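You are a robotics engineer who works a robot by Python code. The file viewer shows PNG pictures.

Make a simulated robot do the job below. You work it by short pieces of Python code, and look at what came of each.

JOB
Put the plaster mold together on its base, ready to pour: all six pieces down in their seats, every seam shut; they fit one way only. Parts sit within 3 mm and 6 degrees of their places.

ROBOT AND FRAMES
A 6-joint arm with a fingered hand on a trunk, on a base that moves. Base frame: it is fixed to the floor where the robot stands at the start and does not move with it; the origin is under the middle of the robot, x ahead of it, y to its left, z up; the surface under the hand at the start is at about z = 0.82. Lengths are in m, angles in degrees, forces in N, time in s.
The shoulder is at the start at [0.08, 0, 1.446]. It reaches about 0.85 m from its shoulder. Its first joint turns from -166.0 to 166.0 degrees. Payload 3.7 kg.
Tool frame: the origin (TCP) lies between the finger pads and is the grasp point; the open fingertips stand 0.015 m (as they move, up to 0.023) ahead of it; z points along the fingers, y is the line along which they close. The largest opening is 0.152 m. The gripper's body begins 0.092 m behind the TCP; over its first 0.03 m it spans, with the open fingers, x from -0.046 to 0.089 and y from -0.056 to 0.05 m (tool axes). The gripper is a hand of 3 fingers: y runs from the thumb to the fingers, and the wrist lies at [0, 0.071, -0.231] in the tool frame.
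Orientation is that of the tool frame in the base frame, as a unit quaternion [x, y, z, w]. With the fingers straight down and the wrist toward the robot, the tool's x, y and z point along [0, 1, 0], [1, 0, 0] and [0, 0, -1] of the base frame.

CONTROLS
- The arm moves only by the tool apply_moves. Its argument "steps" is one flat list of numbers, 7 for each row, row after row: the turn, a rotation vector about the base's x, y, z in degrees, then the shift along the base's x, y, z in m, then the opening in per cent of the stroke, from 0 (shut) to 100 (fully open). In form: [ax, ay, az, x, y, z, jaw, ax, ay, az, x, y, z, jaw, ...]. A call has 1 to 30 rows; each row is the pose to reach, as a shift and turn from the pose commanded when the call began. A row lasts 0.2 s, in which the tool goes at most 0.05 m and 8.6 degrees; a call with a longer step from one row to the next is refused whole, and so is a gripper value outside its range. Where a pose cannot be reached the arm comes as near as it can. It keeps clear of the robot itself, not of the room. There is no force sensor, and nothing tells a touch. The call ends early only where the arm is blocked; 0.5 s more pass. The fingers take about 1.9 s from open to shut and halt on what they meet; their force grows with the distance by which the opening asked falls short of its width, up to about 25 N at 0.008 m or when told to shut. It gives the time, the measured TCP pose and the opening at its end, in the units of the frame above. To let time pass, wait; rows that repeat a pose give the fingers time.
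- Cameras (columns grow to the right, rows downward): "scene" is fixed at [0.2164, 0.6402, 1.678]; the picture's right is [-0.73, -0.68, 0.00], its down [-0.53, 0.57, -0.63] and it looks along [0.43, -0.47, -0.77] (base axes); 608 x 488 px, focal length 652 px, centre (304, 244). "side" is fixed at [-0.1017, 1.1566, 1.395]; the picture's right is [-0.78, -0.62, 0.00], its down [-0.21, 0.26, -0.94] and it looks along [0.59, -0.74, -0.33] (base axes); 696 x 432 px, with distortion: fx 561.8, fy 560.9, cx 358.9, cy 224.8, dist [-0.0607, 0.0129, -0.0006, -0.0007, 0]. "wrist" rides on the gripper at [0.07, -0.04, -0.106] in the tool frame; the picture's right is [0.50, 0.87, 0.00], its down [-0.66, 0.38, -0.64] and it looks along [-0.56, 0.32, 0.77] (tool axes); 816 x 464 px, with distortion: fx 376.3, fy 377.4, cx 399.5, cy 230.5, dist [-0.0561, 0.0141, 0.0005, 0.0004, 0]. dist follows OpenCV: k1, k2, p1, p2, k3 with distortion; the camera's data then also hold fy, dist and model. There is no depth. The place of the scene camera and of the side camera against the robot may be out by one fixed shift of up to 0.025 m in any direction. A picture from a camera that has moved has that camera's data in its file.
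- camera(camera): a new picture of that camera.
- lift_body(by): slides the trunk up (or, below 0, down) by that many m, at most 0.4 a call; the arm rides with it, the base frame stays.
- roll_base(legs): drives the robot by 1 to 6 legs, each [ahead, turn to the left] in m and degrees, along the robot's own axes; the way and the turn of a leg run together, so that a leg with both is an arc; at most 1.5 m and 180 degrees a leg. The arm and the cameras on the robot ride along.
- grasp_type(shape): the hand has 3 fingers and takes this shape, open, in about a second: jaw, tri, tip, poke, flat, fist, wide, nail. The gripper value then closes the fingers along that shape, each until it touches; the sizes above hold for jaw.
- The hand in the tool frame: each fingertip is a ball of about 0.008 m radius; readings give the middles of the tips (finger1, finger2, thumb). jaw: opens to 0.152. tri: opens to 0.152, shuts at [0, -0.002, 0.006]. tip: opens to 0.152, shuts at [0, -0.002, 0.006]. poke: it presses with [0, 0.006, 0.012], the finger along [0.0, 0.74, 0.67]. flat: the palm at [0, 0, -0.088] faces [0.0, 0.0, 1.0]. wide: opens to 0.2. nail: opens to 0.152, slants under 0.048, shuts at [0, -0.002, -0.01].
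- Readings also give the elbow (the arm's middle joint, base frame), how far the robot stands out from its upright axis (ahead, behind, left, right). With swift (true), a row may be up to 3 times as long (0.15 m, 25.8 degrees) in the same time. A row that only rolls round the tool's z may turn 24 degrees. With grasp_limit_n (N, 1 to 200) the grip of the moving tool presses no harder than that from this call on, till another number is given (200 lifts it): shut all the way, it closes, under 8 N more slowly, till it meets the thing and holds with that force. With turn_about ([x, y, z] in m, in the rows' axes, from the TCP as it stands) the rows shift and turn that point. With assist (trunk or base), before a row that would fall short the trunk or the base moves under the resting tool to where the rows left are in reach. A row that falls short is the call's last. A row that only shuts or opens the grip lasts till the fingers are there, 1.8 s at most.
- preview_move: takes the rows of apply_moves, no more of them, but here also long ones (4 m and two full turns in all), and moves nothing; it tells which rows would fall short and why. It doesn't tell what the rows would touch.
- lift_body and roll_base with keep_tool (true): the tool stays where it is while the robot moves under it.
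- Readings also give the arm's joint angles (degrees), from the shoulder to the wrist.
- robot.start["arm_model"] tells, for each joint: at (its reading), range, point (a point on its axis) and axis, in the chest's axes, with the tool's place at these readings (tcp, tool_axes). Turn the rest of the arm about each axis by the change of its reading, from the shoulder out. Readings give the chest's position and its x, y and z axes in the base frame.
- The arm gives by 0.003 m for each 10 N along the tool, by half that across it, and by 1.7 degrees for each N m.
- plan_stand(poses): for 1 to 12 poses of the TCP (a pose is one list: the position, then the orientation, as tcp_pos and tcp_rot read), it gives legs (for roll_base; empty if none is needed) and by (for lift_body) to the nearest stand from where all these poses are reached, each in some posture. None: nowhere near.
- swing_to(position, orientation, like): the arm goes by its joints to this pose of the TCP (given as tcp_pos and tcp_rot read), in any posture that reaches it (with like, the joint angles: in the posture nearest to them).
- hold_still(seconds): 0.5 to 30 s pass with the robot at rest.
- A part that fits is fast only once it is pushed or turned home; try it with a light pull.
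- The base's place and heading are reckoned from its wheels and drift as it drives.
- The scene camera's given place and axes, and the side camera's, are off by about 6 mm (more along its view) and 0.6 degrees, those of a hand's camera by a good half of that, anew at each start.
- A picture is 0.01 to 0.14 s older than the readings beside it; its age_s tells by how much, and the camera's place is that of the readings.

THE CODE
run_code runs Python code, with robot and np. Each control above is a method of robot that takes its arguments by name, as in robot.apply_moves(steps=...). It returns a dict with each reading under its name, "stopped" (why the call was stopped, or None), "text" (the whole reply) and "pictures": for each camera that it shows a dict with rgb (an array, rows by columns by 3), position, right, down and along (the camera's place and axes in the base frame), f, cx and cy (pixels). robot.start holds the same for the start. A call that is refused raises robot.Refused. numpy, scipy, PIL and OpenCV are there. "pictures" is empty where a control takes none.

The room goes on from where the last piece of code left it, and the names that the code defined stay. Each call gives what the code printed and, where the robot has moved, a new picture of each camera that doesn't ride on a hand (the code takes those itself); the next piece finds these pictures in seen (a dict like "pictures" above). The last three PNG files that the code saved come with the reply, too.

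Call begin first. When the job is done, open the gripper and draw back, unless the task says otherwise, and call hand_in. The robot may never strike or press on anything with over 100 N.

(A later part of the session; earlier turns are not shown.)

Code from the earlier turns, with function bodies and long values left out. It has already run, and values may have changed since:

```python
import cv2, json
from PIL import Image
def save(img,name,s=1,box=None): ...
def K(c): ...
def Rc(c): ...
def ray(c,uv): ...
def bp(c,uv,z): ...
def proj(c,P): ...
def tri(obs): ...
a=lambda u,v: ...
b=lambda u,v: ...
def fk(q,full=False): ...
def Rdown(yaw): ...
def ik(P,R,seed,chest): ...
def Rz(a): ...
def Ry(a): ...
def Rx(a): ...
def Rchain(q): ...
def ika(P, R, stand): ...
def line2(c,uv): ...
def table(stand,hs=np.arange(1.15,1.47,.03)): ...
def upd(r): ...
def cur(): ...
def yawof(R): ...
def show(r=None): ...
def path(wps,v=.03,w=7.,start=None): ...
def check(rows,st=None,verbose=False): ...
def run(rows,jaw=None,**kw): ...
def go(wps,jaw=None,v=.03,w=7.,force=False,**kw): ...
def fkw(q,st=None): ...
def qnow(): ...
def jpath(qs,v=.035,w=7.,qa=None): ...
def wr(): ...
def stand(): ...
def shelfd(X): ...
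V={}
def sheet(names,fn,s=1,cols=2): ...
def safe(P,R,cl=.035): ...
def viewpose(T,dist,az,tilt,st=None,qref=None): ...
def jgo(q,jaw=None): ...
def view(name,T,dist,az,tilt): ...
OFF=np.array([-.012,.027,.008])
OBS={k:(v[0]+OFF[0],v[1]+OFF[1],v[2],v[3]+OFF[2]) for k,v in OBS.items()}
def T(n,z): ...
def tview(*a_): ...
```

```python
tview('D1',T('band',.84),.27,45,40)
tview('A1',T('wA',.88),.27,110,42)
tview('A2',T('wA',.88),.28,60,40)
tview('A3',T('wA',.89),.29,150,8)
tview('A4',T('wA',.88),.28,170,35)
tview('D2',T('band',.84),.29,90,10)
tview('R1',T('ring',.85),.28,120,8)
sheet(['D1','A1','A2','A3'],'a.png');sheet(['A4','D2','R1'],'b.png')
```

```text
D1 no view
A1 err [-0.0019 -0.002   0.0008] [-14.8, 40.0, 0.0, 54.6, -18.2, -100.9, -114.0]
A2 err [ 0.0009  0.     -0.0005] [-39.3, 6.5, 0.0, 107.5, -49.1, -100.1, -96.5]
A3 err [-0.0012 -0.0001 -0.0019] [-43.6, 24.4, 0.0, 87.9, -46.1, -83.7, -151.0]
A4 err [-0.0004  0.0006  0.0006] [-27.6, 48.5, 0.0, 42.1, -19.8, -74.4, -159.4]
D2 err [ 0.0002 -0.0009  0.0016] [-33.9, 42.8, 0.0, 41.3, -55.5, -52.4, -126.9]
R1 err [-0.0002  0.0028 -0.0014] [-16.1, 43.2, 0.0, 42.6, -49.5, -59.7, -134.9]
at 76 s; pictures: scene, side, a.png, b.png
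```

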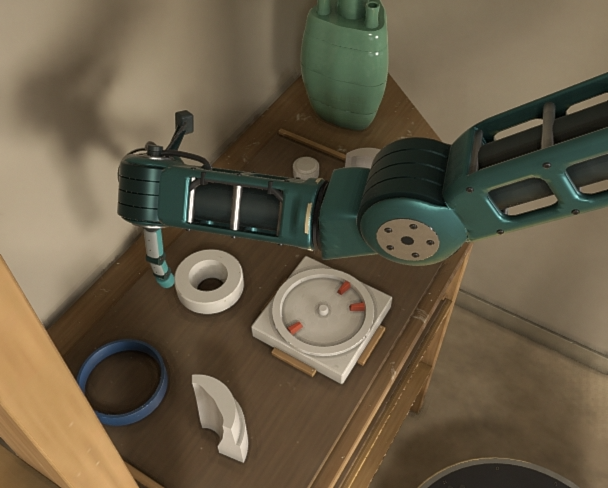

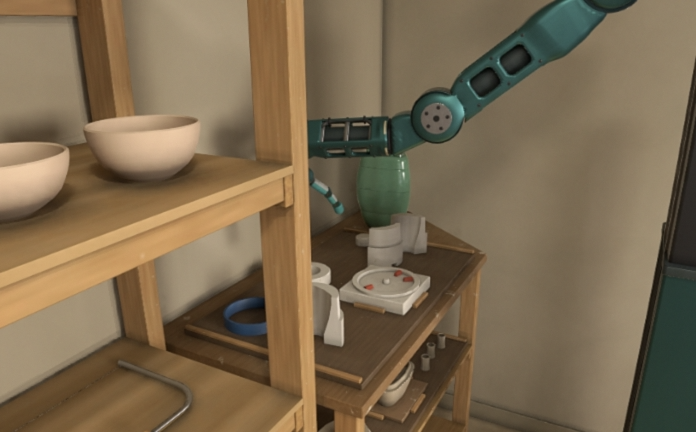

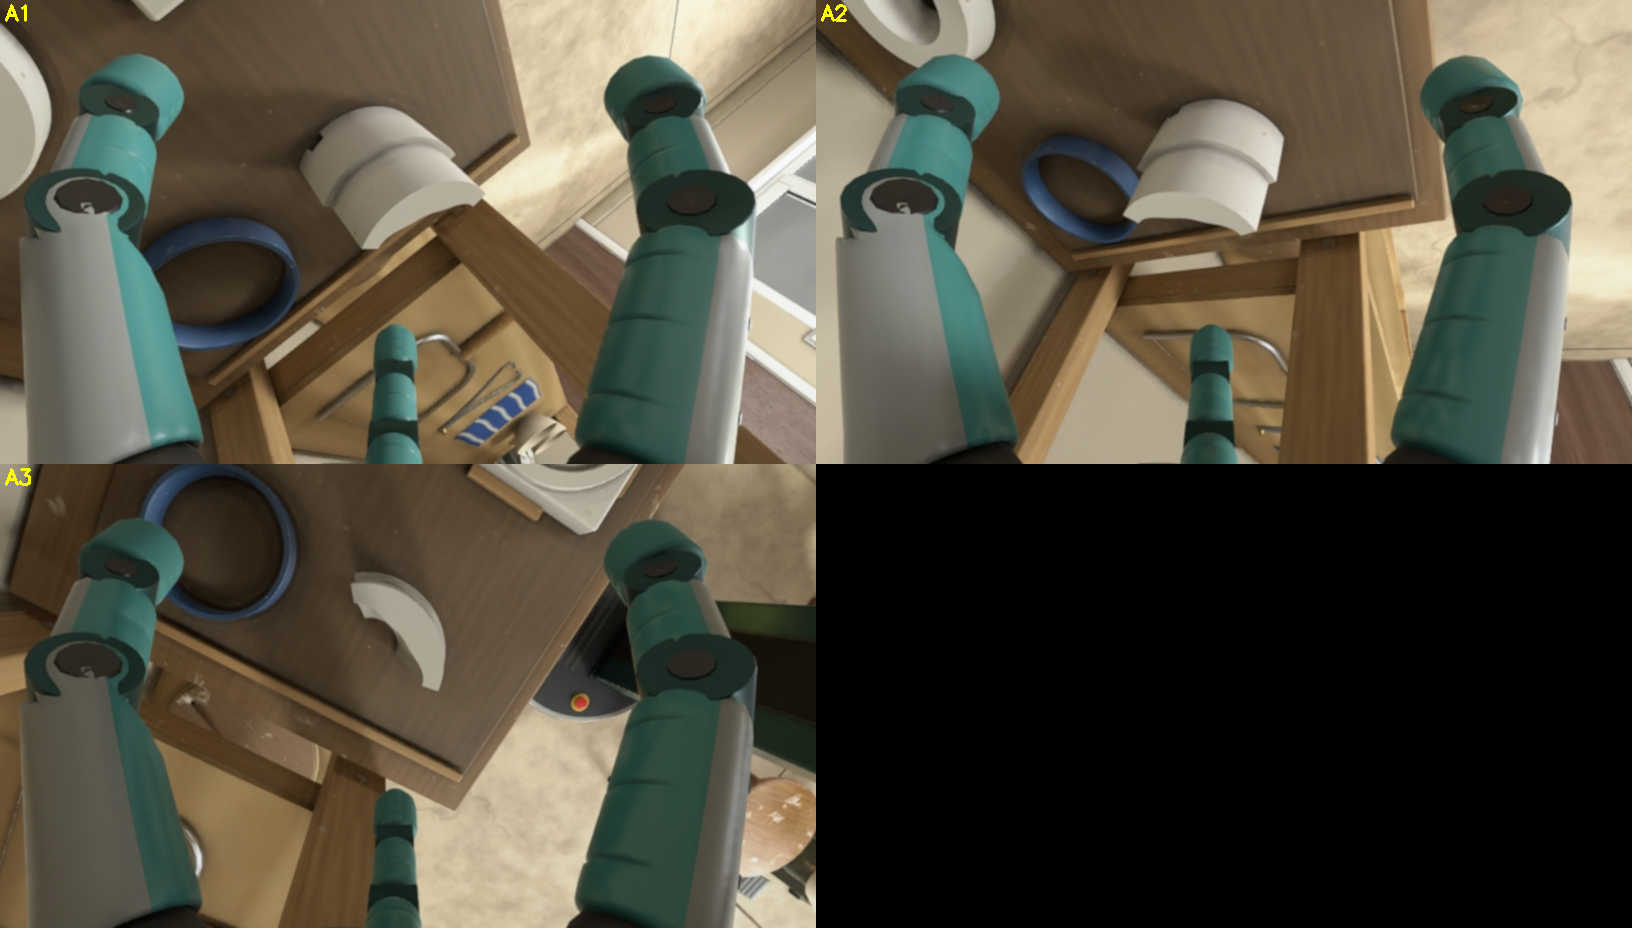

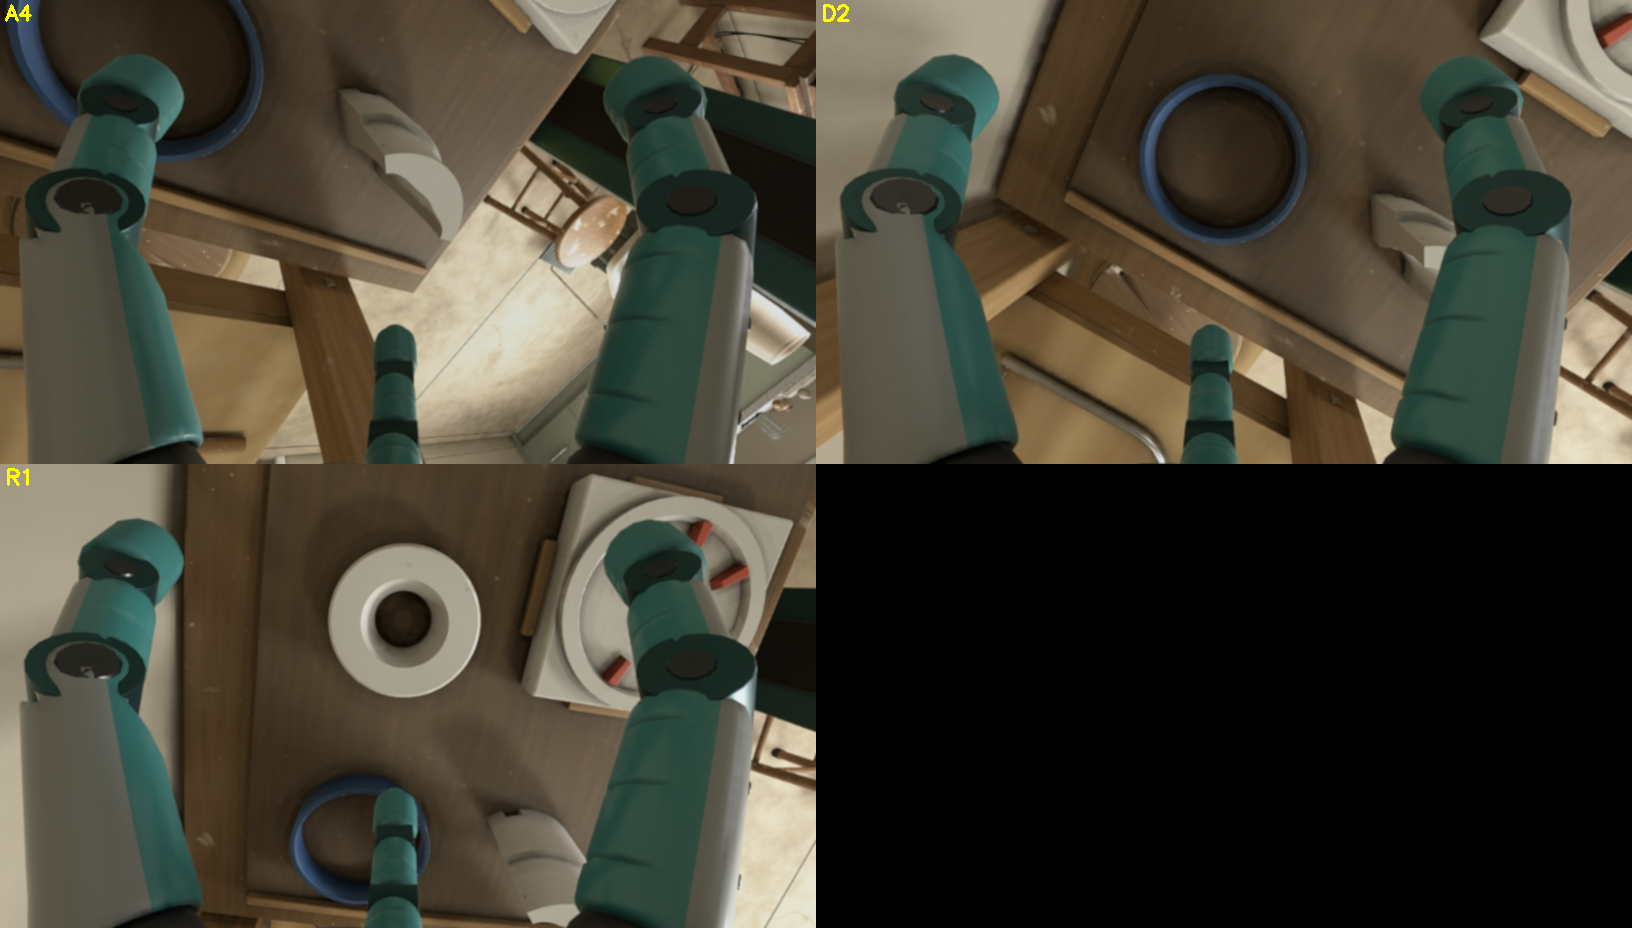

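```python
def crop(c,cx,cy,hw=100,s=4,gain=True):
    im=c['rgb'] if isinstance(c,dict) else c
    M=np.array([[s,0,-(cx-hw)*s],[0,s,-(cy-hw)*s]],float)
    o=cv2.warpAffine(im,M,(int(2*hw*s),int(2*hw*s)),flags=cv2.INTER_CUBIC)
    if gain: o=np.clip(o.astype(float)*(245/np.percentile(o,99.5)),0,255).astype(np.uint8)
    return o
def crops(lst,fn,hw=100,s=4,cols=2):
    ims=[]
    for n,cx,cy in lst:
        o=crop(V[n],cx,cy,hw,s);cv2.putText(o,f'{n} o=({cx-hw},{cy-hw})',(5,20),0,.7,(255,255,0),2);ims.append(o)
    while len(ims)%cols: ims.append(ims[0]*0)
    Image.fromarray(np.vstack([np.hstack(ims[i:i+cols]) for i in range(0,len(ims),cols)])).save(fn)
crops([('B1',410,180),('B2',410,180),('B3',410,180),('C1',270,260)],'a.png')
crops([('A1',390,180),('A2',390,170),('A3',400,170),('A4',400,170)],'b.png')
```

```text
at 76 s; pictures: a.png, b.png
```

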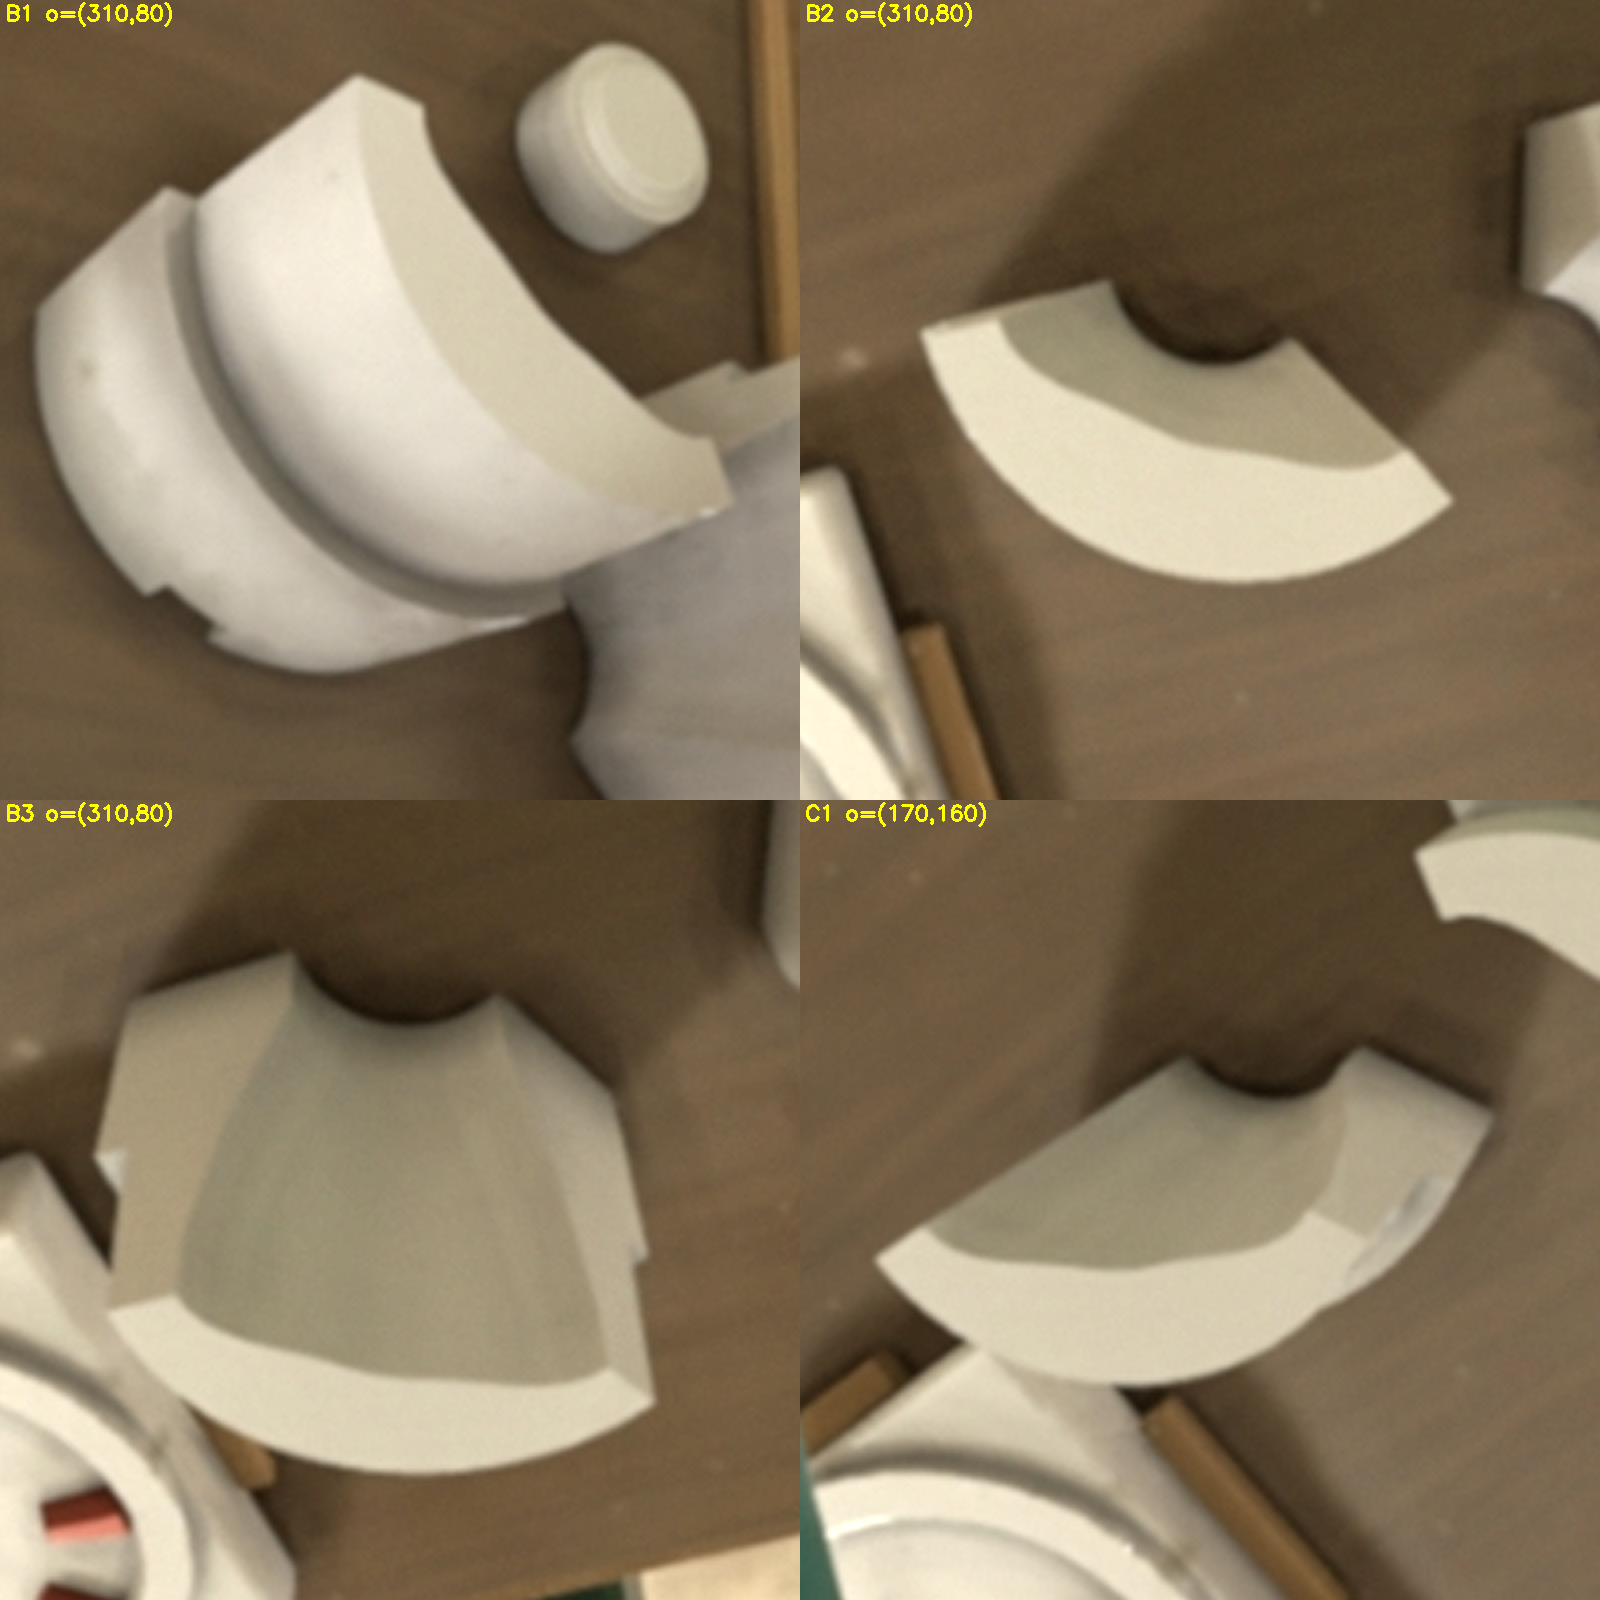

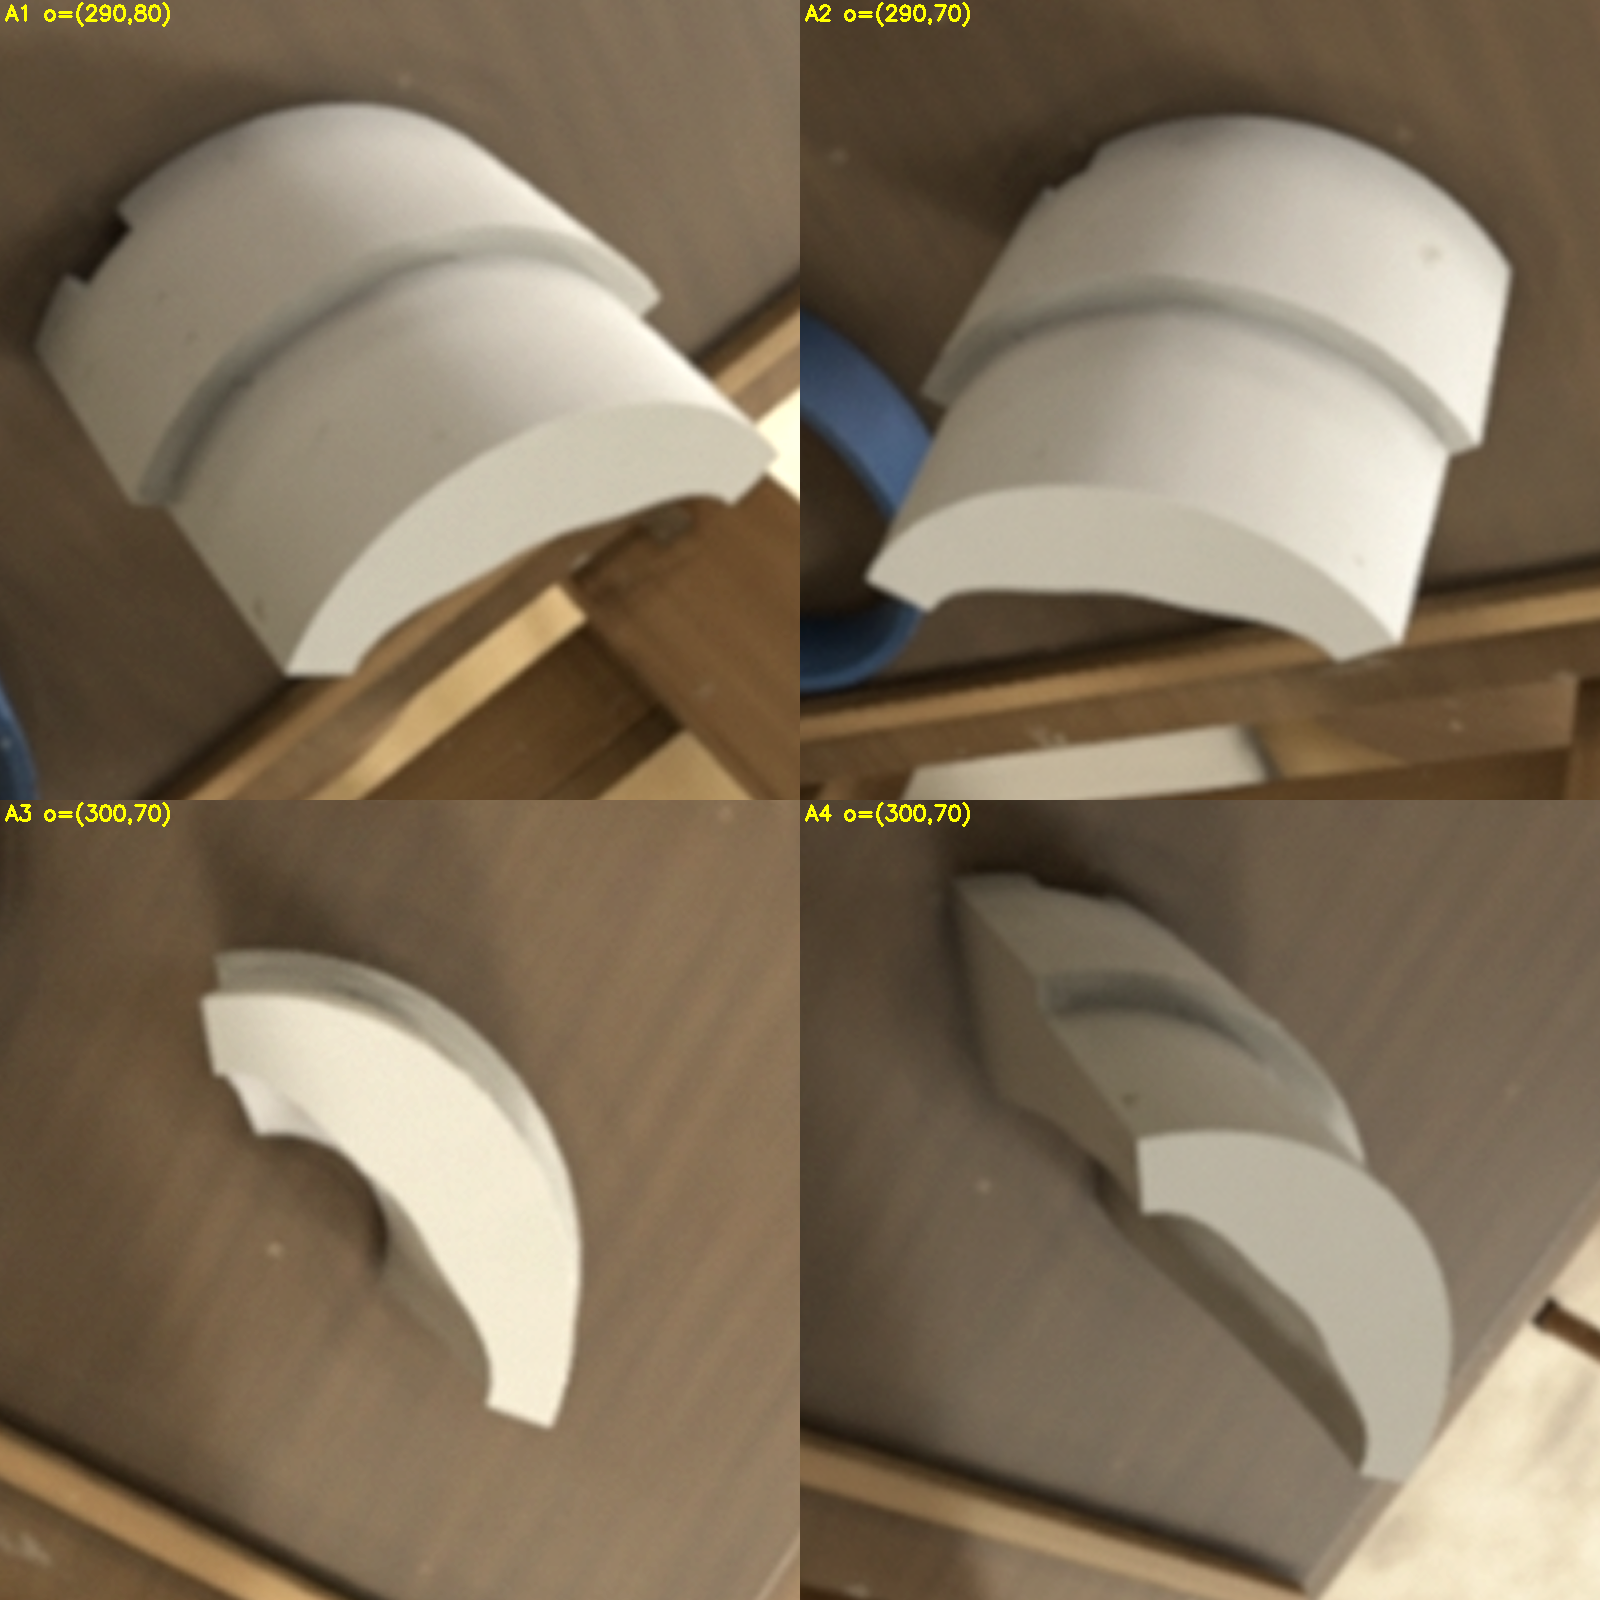

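```python
ORG={'B1':(310,80),'B2':(310,80),'B3':(310,80),'C1':(170,160),'A1':(290,80),'A2':(290,70),'A3':(300,70),'A4':(300,70)}
def ob(n,u,v): return (V[n],(ORG[n][0]+(u%800)/4,ORG[n][1]+(v%800)/4))
pts={
'B_toL':[ob('B1',358,75),ob('B2',921,333),ob('B3',110,1310),ob('C1',876,1260)],
'B_tiL':[ob('B1',422,105),ob('B2',1000,320),ob('B3',175,1295),ob('C1',927,1227)],
'B_toR':[ob('B1',733,500),ob('B2',1452,501),ob('B3',654,1403),ob('C1',1368,1238)],
'B_tiR':[ob('B1',712,440),ob('B2',1407,452),ob('B3',612,1367),ob('C1',1308,1212)],
'B_biL':[ob('B2',1110,281),ob('B3',293,952),ob('C1',1186,1055)],
'B_biR':[ob('B2',1294,340),ob('B3',498,995),ob('C1',1362,1047)],
'B_boL':[ob('B1',40,305),ob('B3',131,1003)],
'B_boR':[ob('C1',1493,1113),ob('B3',613,1093)],
'B_sL':[ob('B1',167,187),ob('B3',97,1157)],
'A_toL':[ob('A1',285,675),ob('A2',866,579),ob('A3',202,998),ob('A4',1138,1140)],
'A_tiL':[ob('A1',355,675),ob('A2',930,611),ob('A3',216,1075),ob('A4',1143,1213)],
'A_toR':[ob('A1',777,456),ob('A2',1402,642),ob('A3',553,1428),ob('A4',1405,1481)],
'A_tiR':[ob('A1',732,504),ob('A2',1342,662),ob('A3',488,1406),ob('A4',1361,1472)],
'A_boL':[ob('A1',36,347),ob('A4',955,878)],
'A_sL':[ob('A1',134,502),ob('A2',922,394),ob('A3',216,956),ob('A4',1038,985)],
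'A_sR':[ob('A1',660,297),ob('A2',1481,443)],
}
X={}
for k,o in pts.items():
    X[k],e=tri(o);print(k,X[k],np.abs(e).max())
crops([('B1',510,225),('B2',545,170),('B3',560,150),('C1',385,200)],'a.png')
crops([('C3',390,195),('R1',545,400),('b4',250,355),('D2',600,240)],'b.png')
```

```text
B_toL [0.6784 0.1425 0.9318] 4.1
B_tiL [0.6796 0.1308 0.9318] 3.1
B_toR [0.6441 0.0595 0.9318] 2.0
B_tiR [0.6528 0.0662 0.9318] 3.0
B_biL [0.6826 0.1153 0.8346] 0.6
B_biR [0.6663 0.0758 0.835 ] 0.7
B_boL [0.6755 0.1498 0.8328] 1.0
B_boR [0.6394 0.0546 0.8357] 0.1
B_sL [0.6756 0.1498 0.8869] 1.3
A_toL [0.5896 0.4595 0.9316] 3.9
A_tiL [0.5807 0.4674 0.9316] 3.1
A_toR [0.501  0.4773 0.9305] 3.5
A_tiR [0.5116 0.4809 0.9312] 3.1
A_boL [0.5953 0.4521 0.8331] 2.5
A_sL [0.5949 0.4545 0.8866] 4.2
A_sR [0.4939 0.4753 0.8836] 1.6
at 76 s; pictures: a.png, b.png
```

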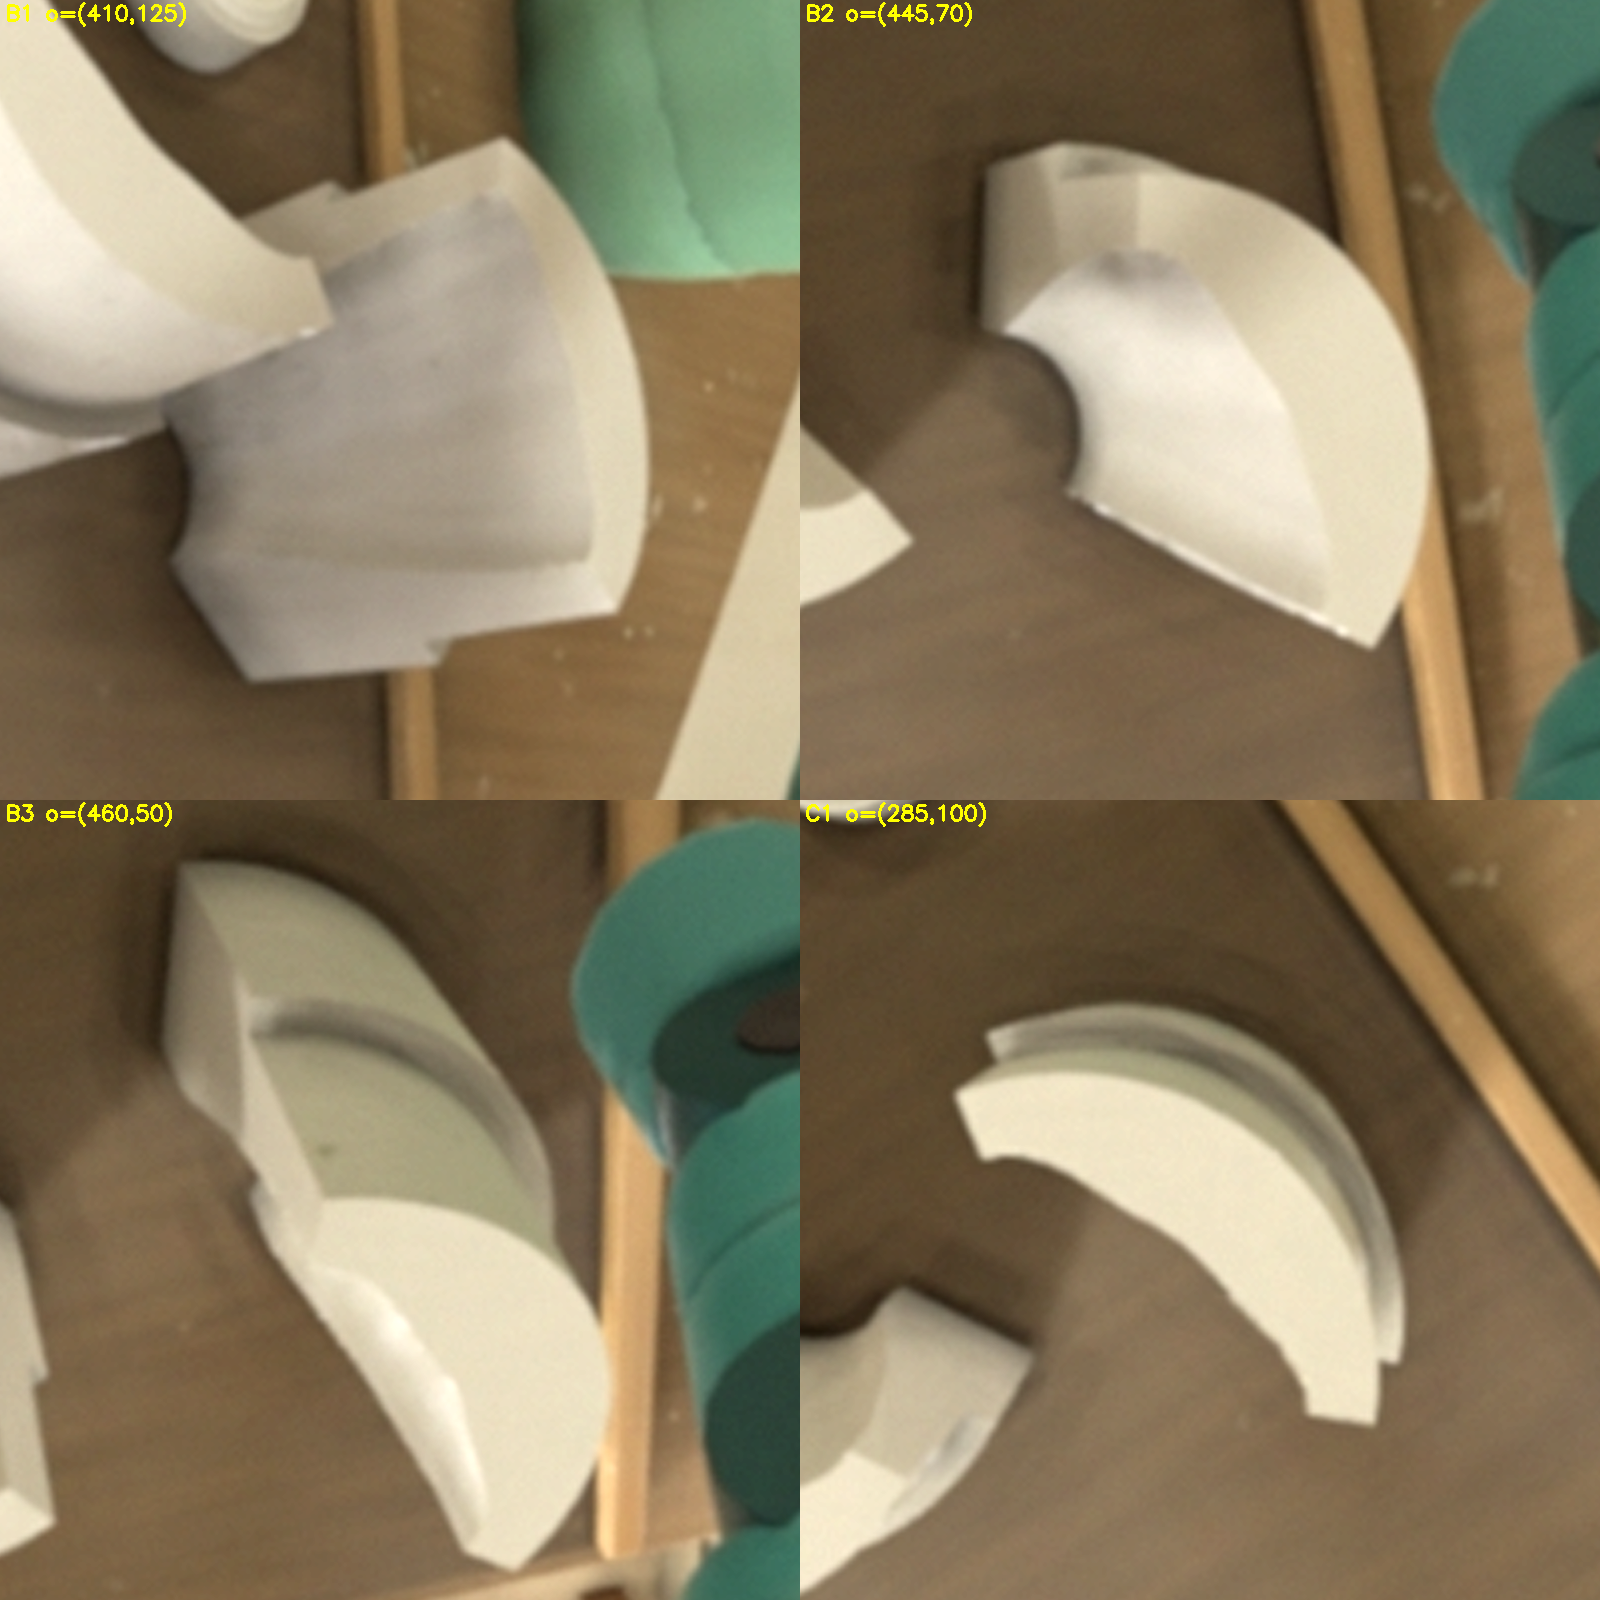

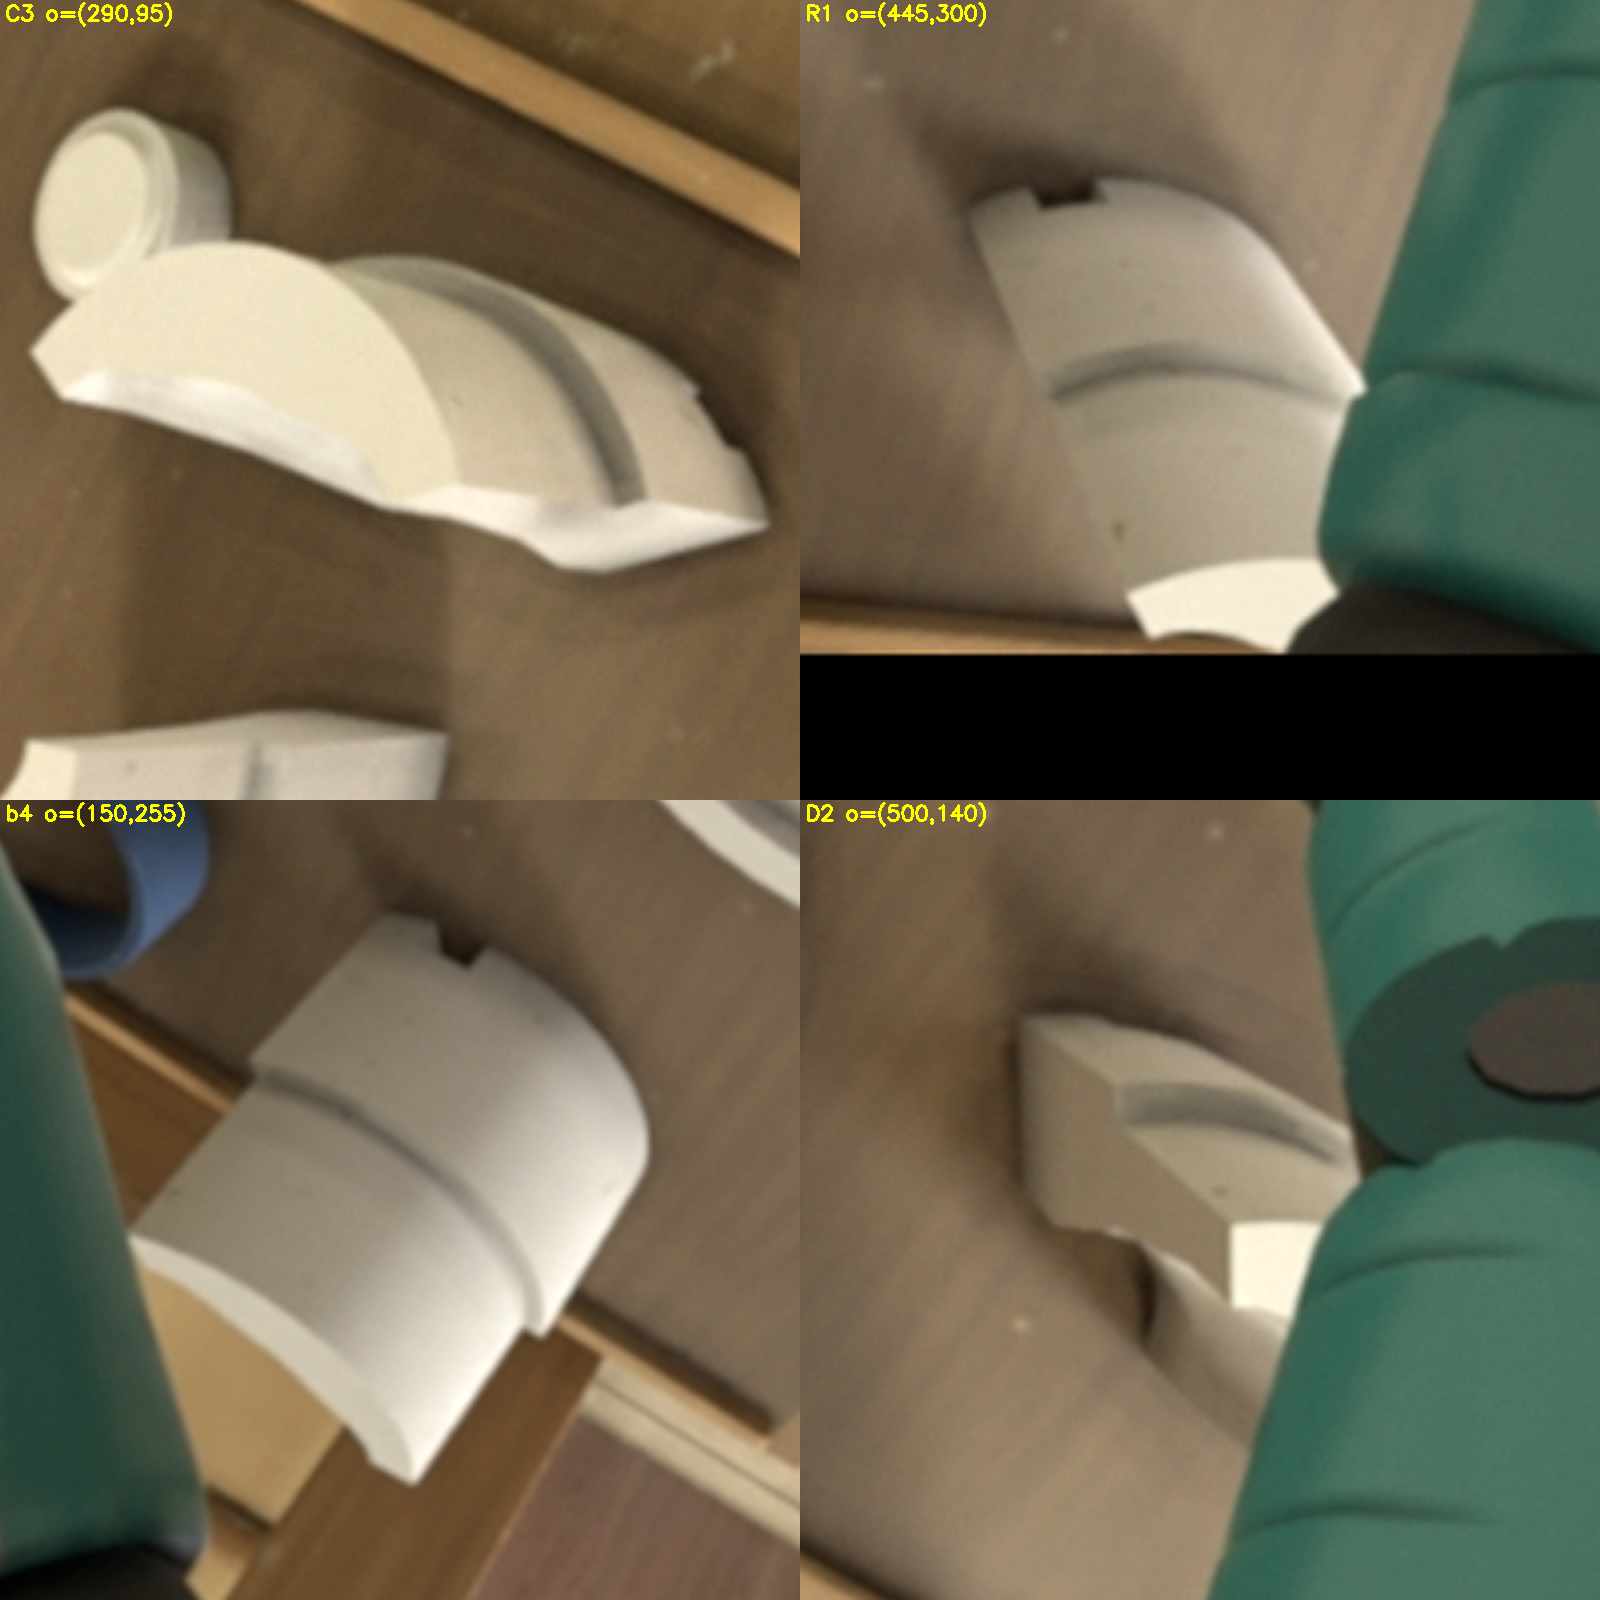

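```python
ORG.update({'B1':(410,125),'B2':(445,70),'B3':(460,50),'C1':(285,100),'C3':(290,95)})
pts={'C_toFar':[ob('B1',505,137),ob('B2',1140,172),ob('B3',324,1198),ob('C1',956,1094),ob('C3',31,351)],
'C_toNear':[ob('B1',619,608),ob('B2',1375,650),ob('B3',516,1571),ob('C1',1376,1424),ob('C3',459,484)],
'C_boNear':[ob('B1',251,682),ob('C3',768,523)]}
for k,o in pts.items():
    X[k],e=tri(o);print(k,X[k],np.abs(e).max())
print('notch C',bp(V['C3'],[(290+697/4,95+385/4),(290+742/4,95+450/4)],.834))
print('notch B',bp(V['B1'],[(310+148/4,80+596/4),(310+210/4,80+640/4)],.834))
print('notch A',bp(V['A1'],[(290+70/4,80+276/4),(290+118/4,80+209/4)],.834))
c3=lambda u,v:(190+u/3.5,20+v/3.5)
print('corners',bp(V['b3'],[c3(62,502),c3(775,45),c3(1163,770),c3(510,1137)],.858))
print(tri([(V['b1'],(202,208)),(V['b2'],(1005-816,118)),(V['b3'],c3(62,502))]))
print('keys',bp(V['b3'],[c3(295,690),c3(415,675),c3(935,510),c3(828,555),c3(930,768),c3(825,722)],.865))
print('rim',bp(V['b3'],[c3(216,620),c3(279,620),c3(302,620),c3(968,620),c3(1031,620)],.868))
print('ring',tri([(V['R1'],(404,620-464)),(V['R2'],(380,176))]),bp(V['R1'],[(329,156),(361,156),(481,156)],.87))
print('band',tri([(V['D2'],(1224-816,160)),(V['A2'],(1083-816,191)),(V['R1'],(360,843-464))]),bp(V['D2'],[(1140-816,160),(1308-816,160)],.855))
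print('plug',tri([(V['B1'],(310+650/4,80+130/4)),(V['C1'],(1105-816,536-464)),(V['C3'],(290+90/4,95+203/4))]))
```

```text
C_toFar [0.6999 0.0207 0.9323] 3.3
C_toNear [ 0.6193 -0.0185  0.9329] 2.2
C_boNear [ 0.6138 -0.0245  0.8343] 1.9
notch C [[ 0.6452 -0.0345  0.834 ]
 [ 0.6294 -0.0312  0.834 ]]
notch B [[0.6272 0.1129 0.834 ]
 [0.6235 0.098  0.834 ]]
notch A [[0.585  0.4408 0.834 ]
 [0.5716 0.4336 0.834 ]]
corners [[0.6172 0.3324 0.858 ]
 [0.6454 0.1823 0.858 ]
 [0.4961 0.1537 0.858 ]
 [0.4674 0.3041 0.858 ]]
(array([0.6167, 0.3302, 0.8601]), [array([-1.6,  1.2]), array([-0.1, -0.2]), array([ 1.8, -0.3])])
keys [[0.5703 0.3038 0.865 ]
 [0.5652 0.2818 0.865 ]
 [0.5607 0.1819 0.865 ]
 [0.5597 0.2029 0.865 ]
 [0.515  0.1977 0.865 ]
 [0.5304 0.2135 0.865 ]]
rim [[0.5874 0.3108 0.868 ]
 [0.5834 0.3001 0.868 ]
 [0.5819 0.2962 0.868 ]
 [0.5401 0.1828 0.868 ]
 [0.5361 0.1718 0.868 ]]
ring (array([0.7288, 0.3113, 0.8622]), [array([ 0.4, -1.1]), array([1.2, 0.4])]) [[0.7767 0.3285 0.87  ]
 [0.7565 0.3213 0.87  ]
 [0.6804 0.2936 0.87  ]]
band (array([0.6965, 0.5073, 0.8469]), [array([-0.6, -2. ]), array([1. , 2.2]), array([ 1.2, -1.6])]) [[0.7428 0.5474 0.855 ]
 [0.6502 0.4683 0.855 ]]
plug (array([0.7844, 0.0253, 0.8567]), [array([ 0.5, -3.9]), array([1.9, 2.6]), array([ 1.8, -0.5])])
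at 76 s; pictures: none, as the robot has not moved
```

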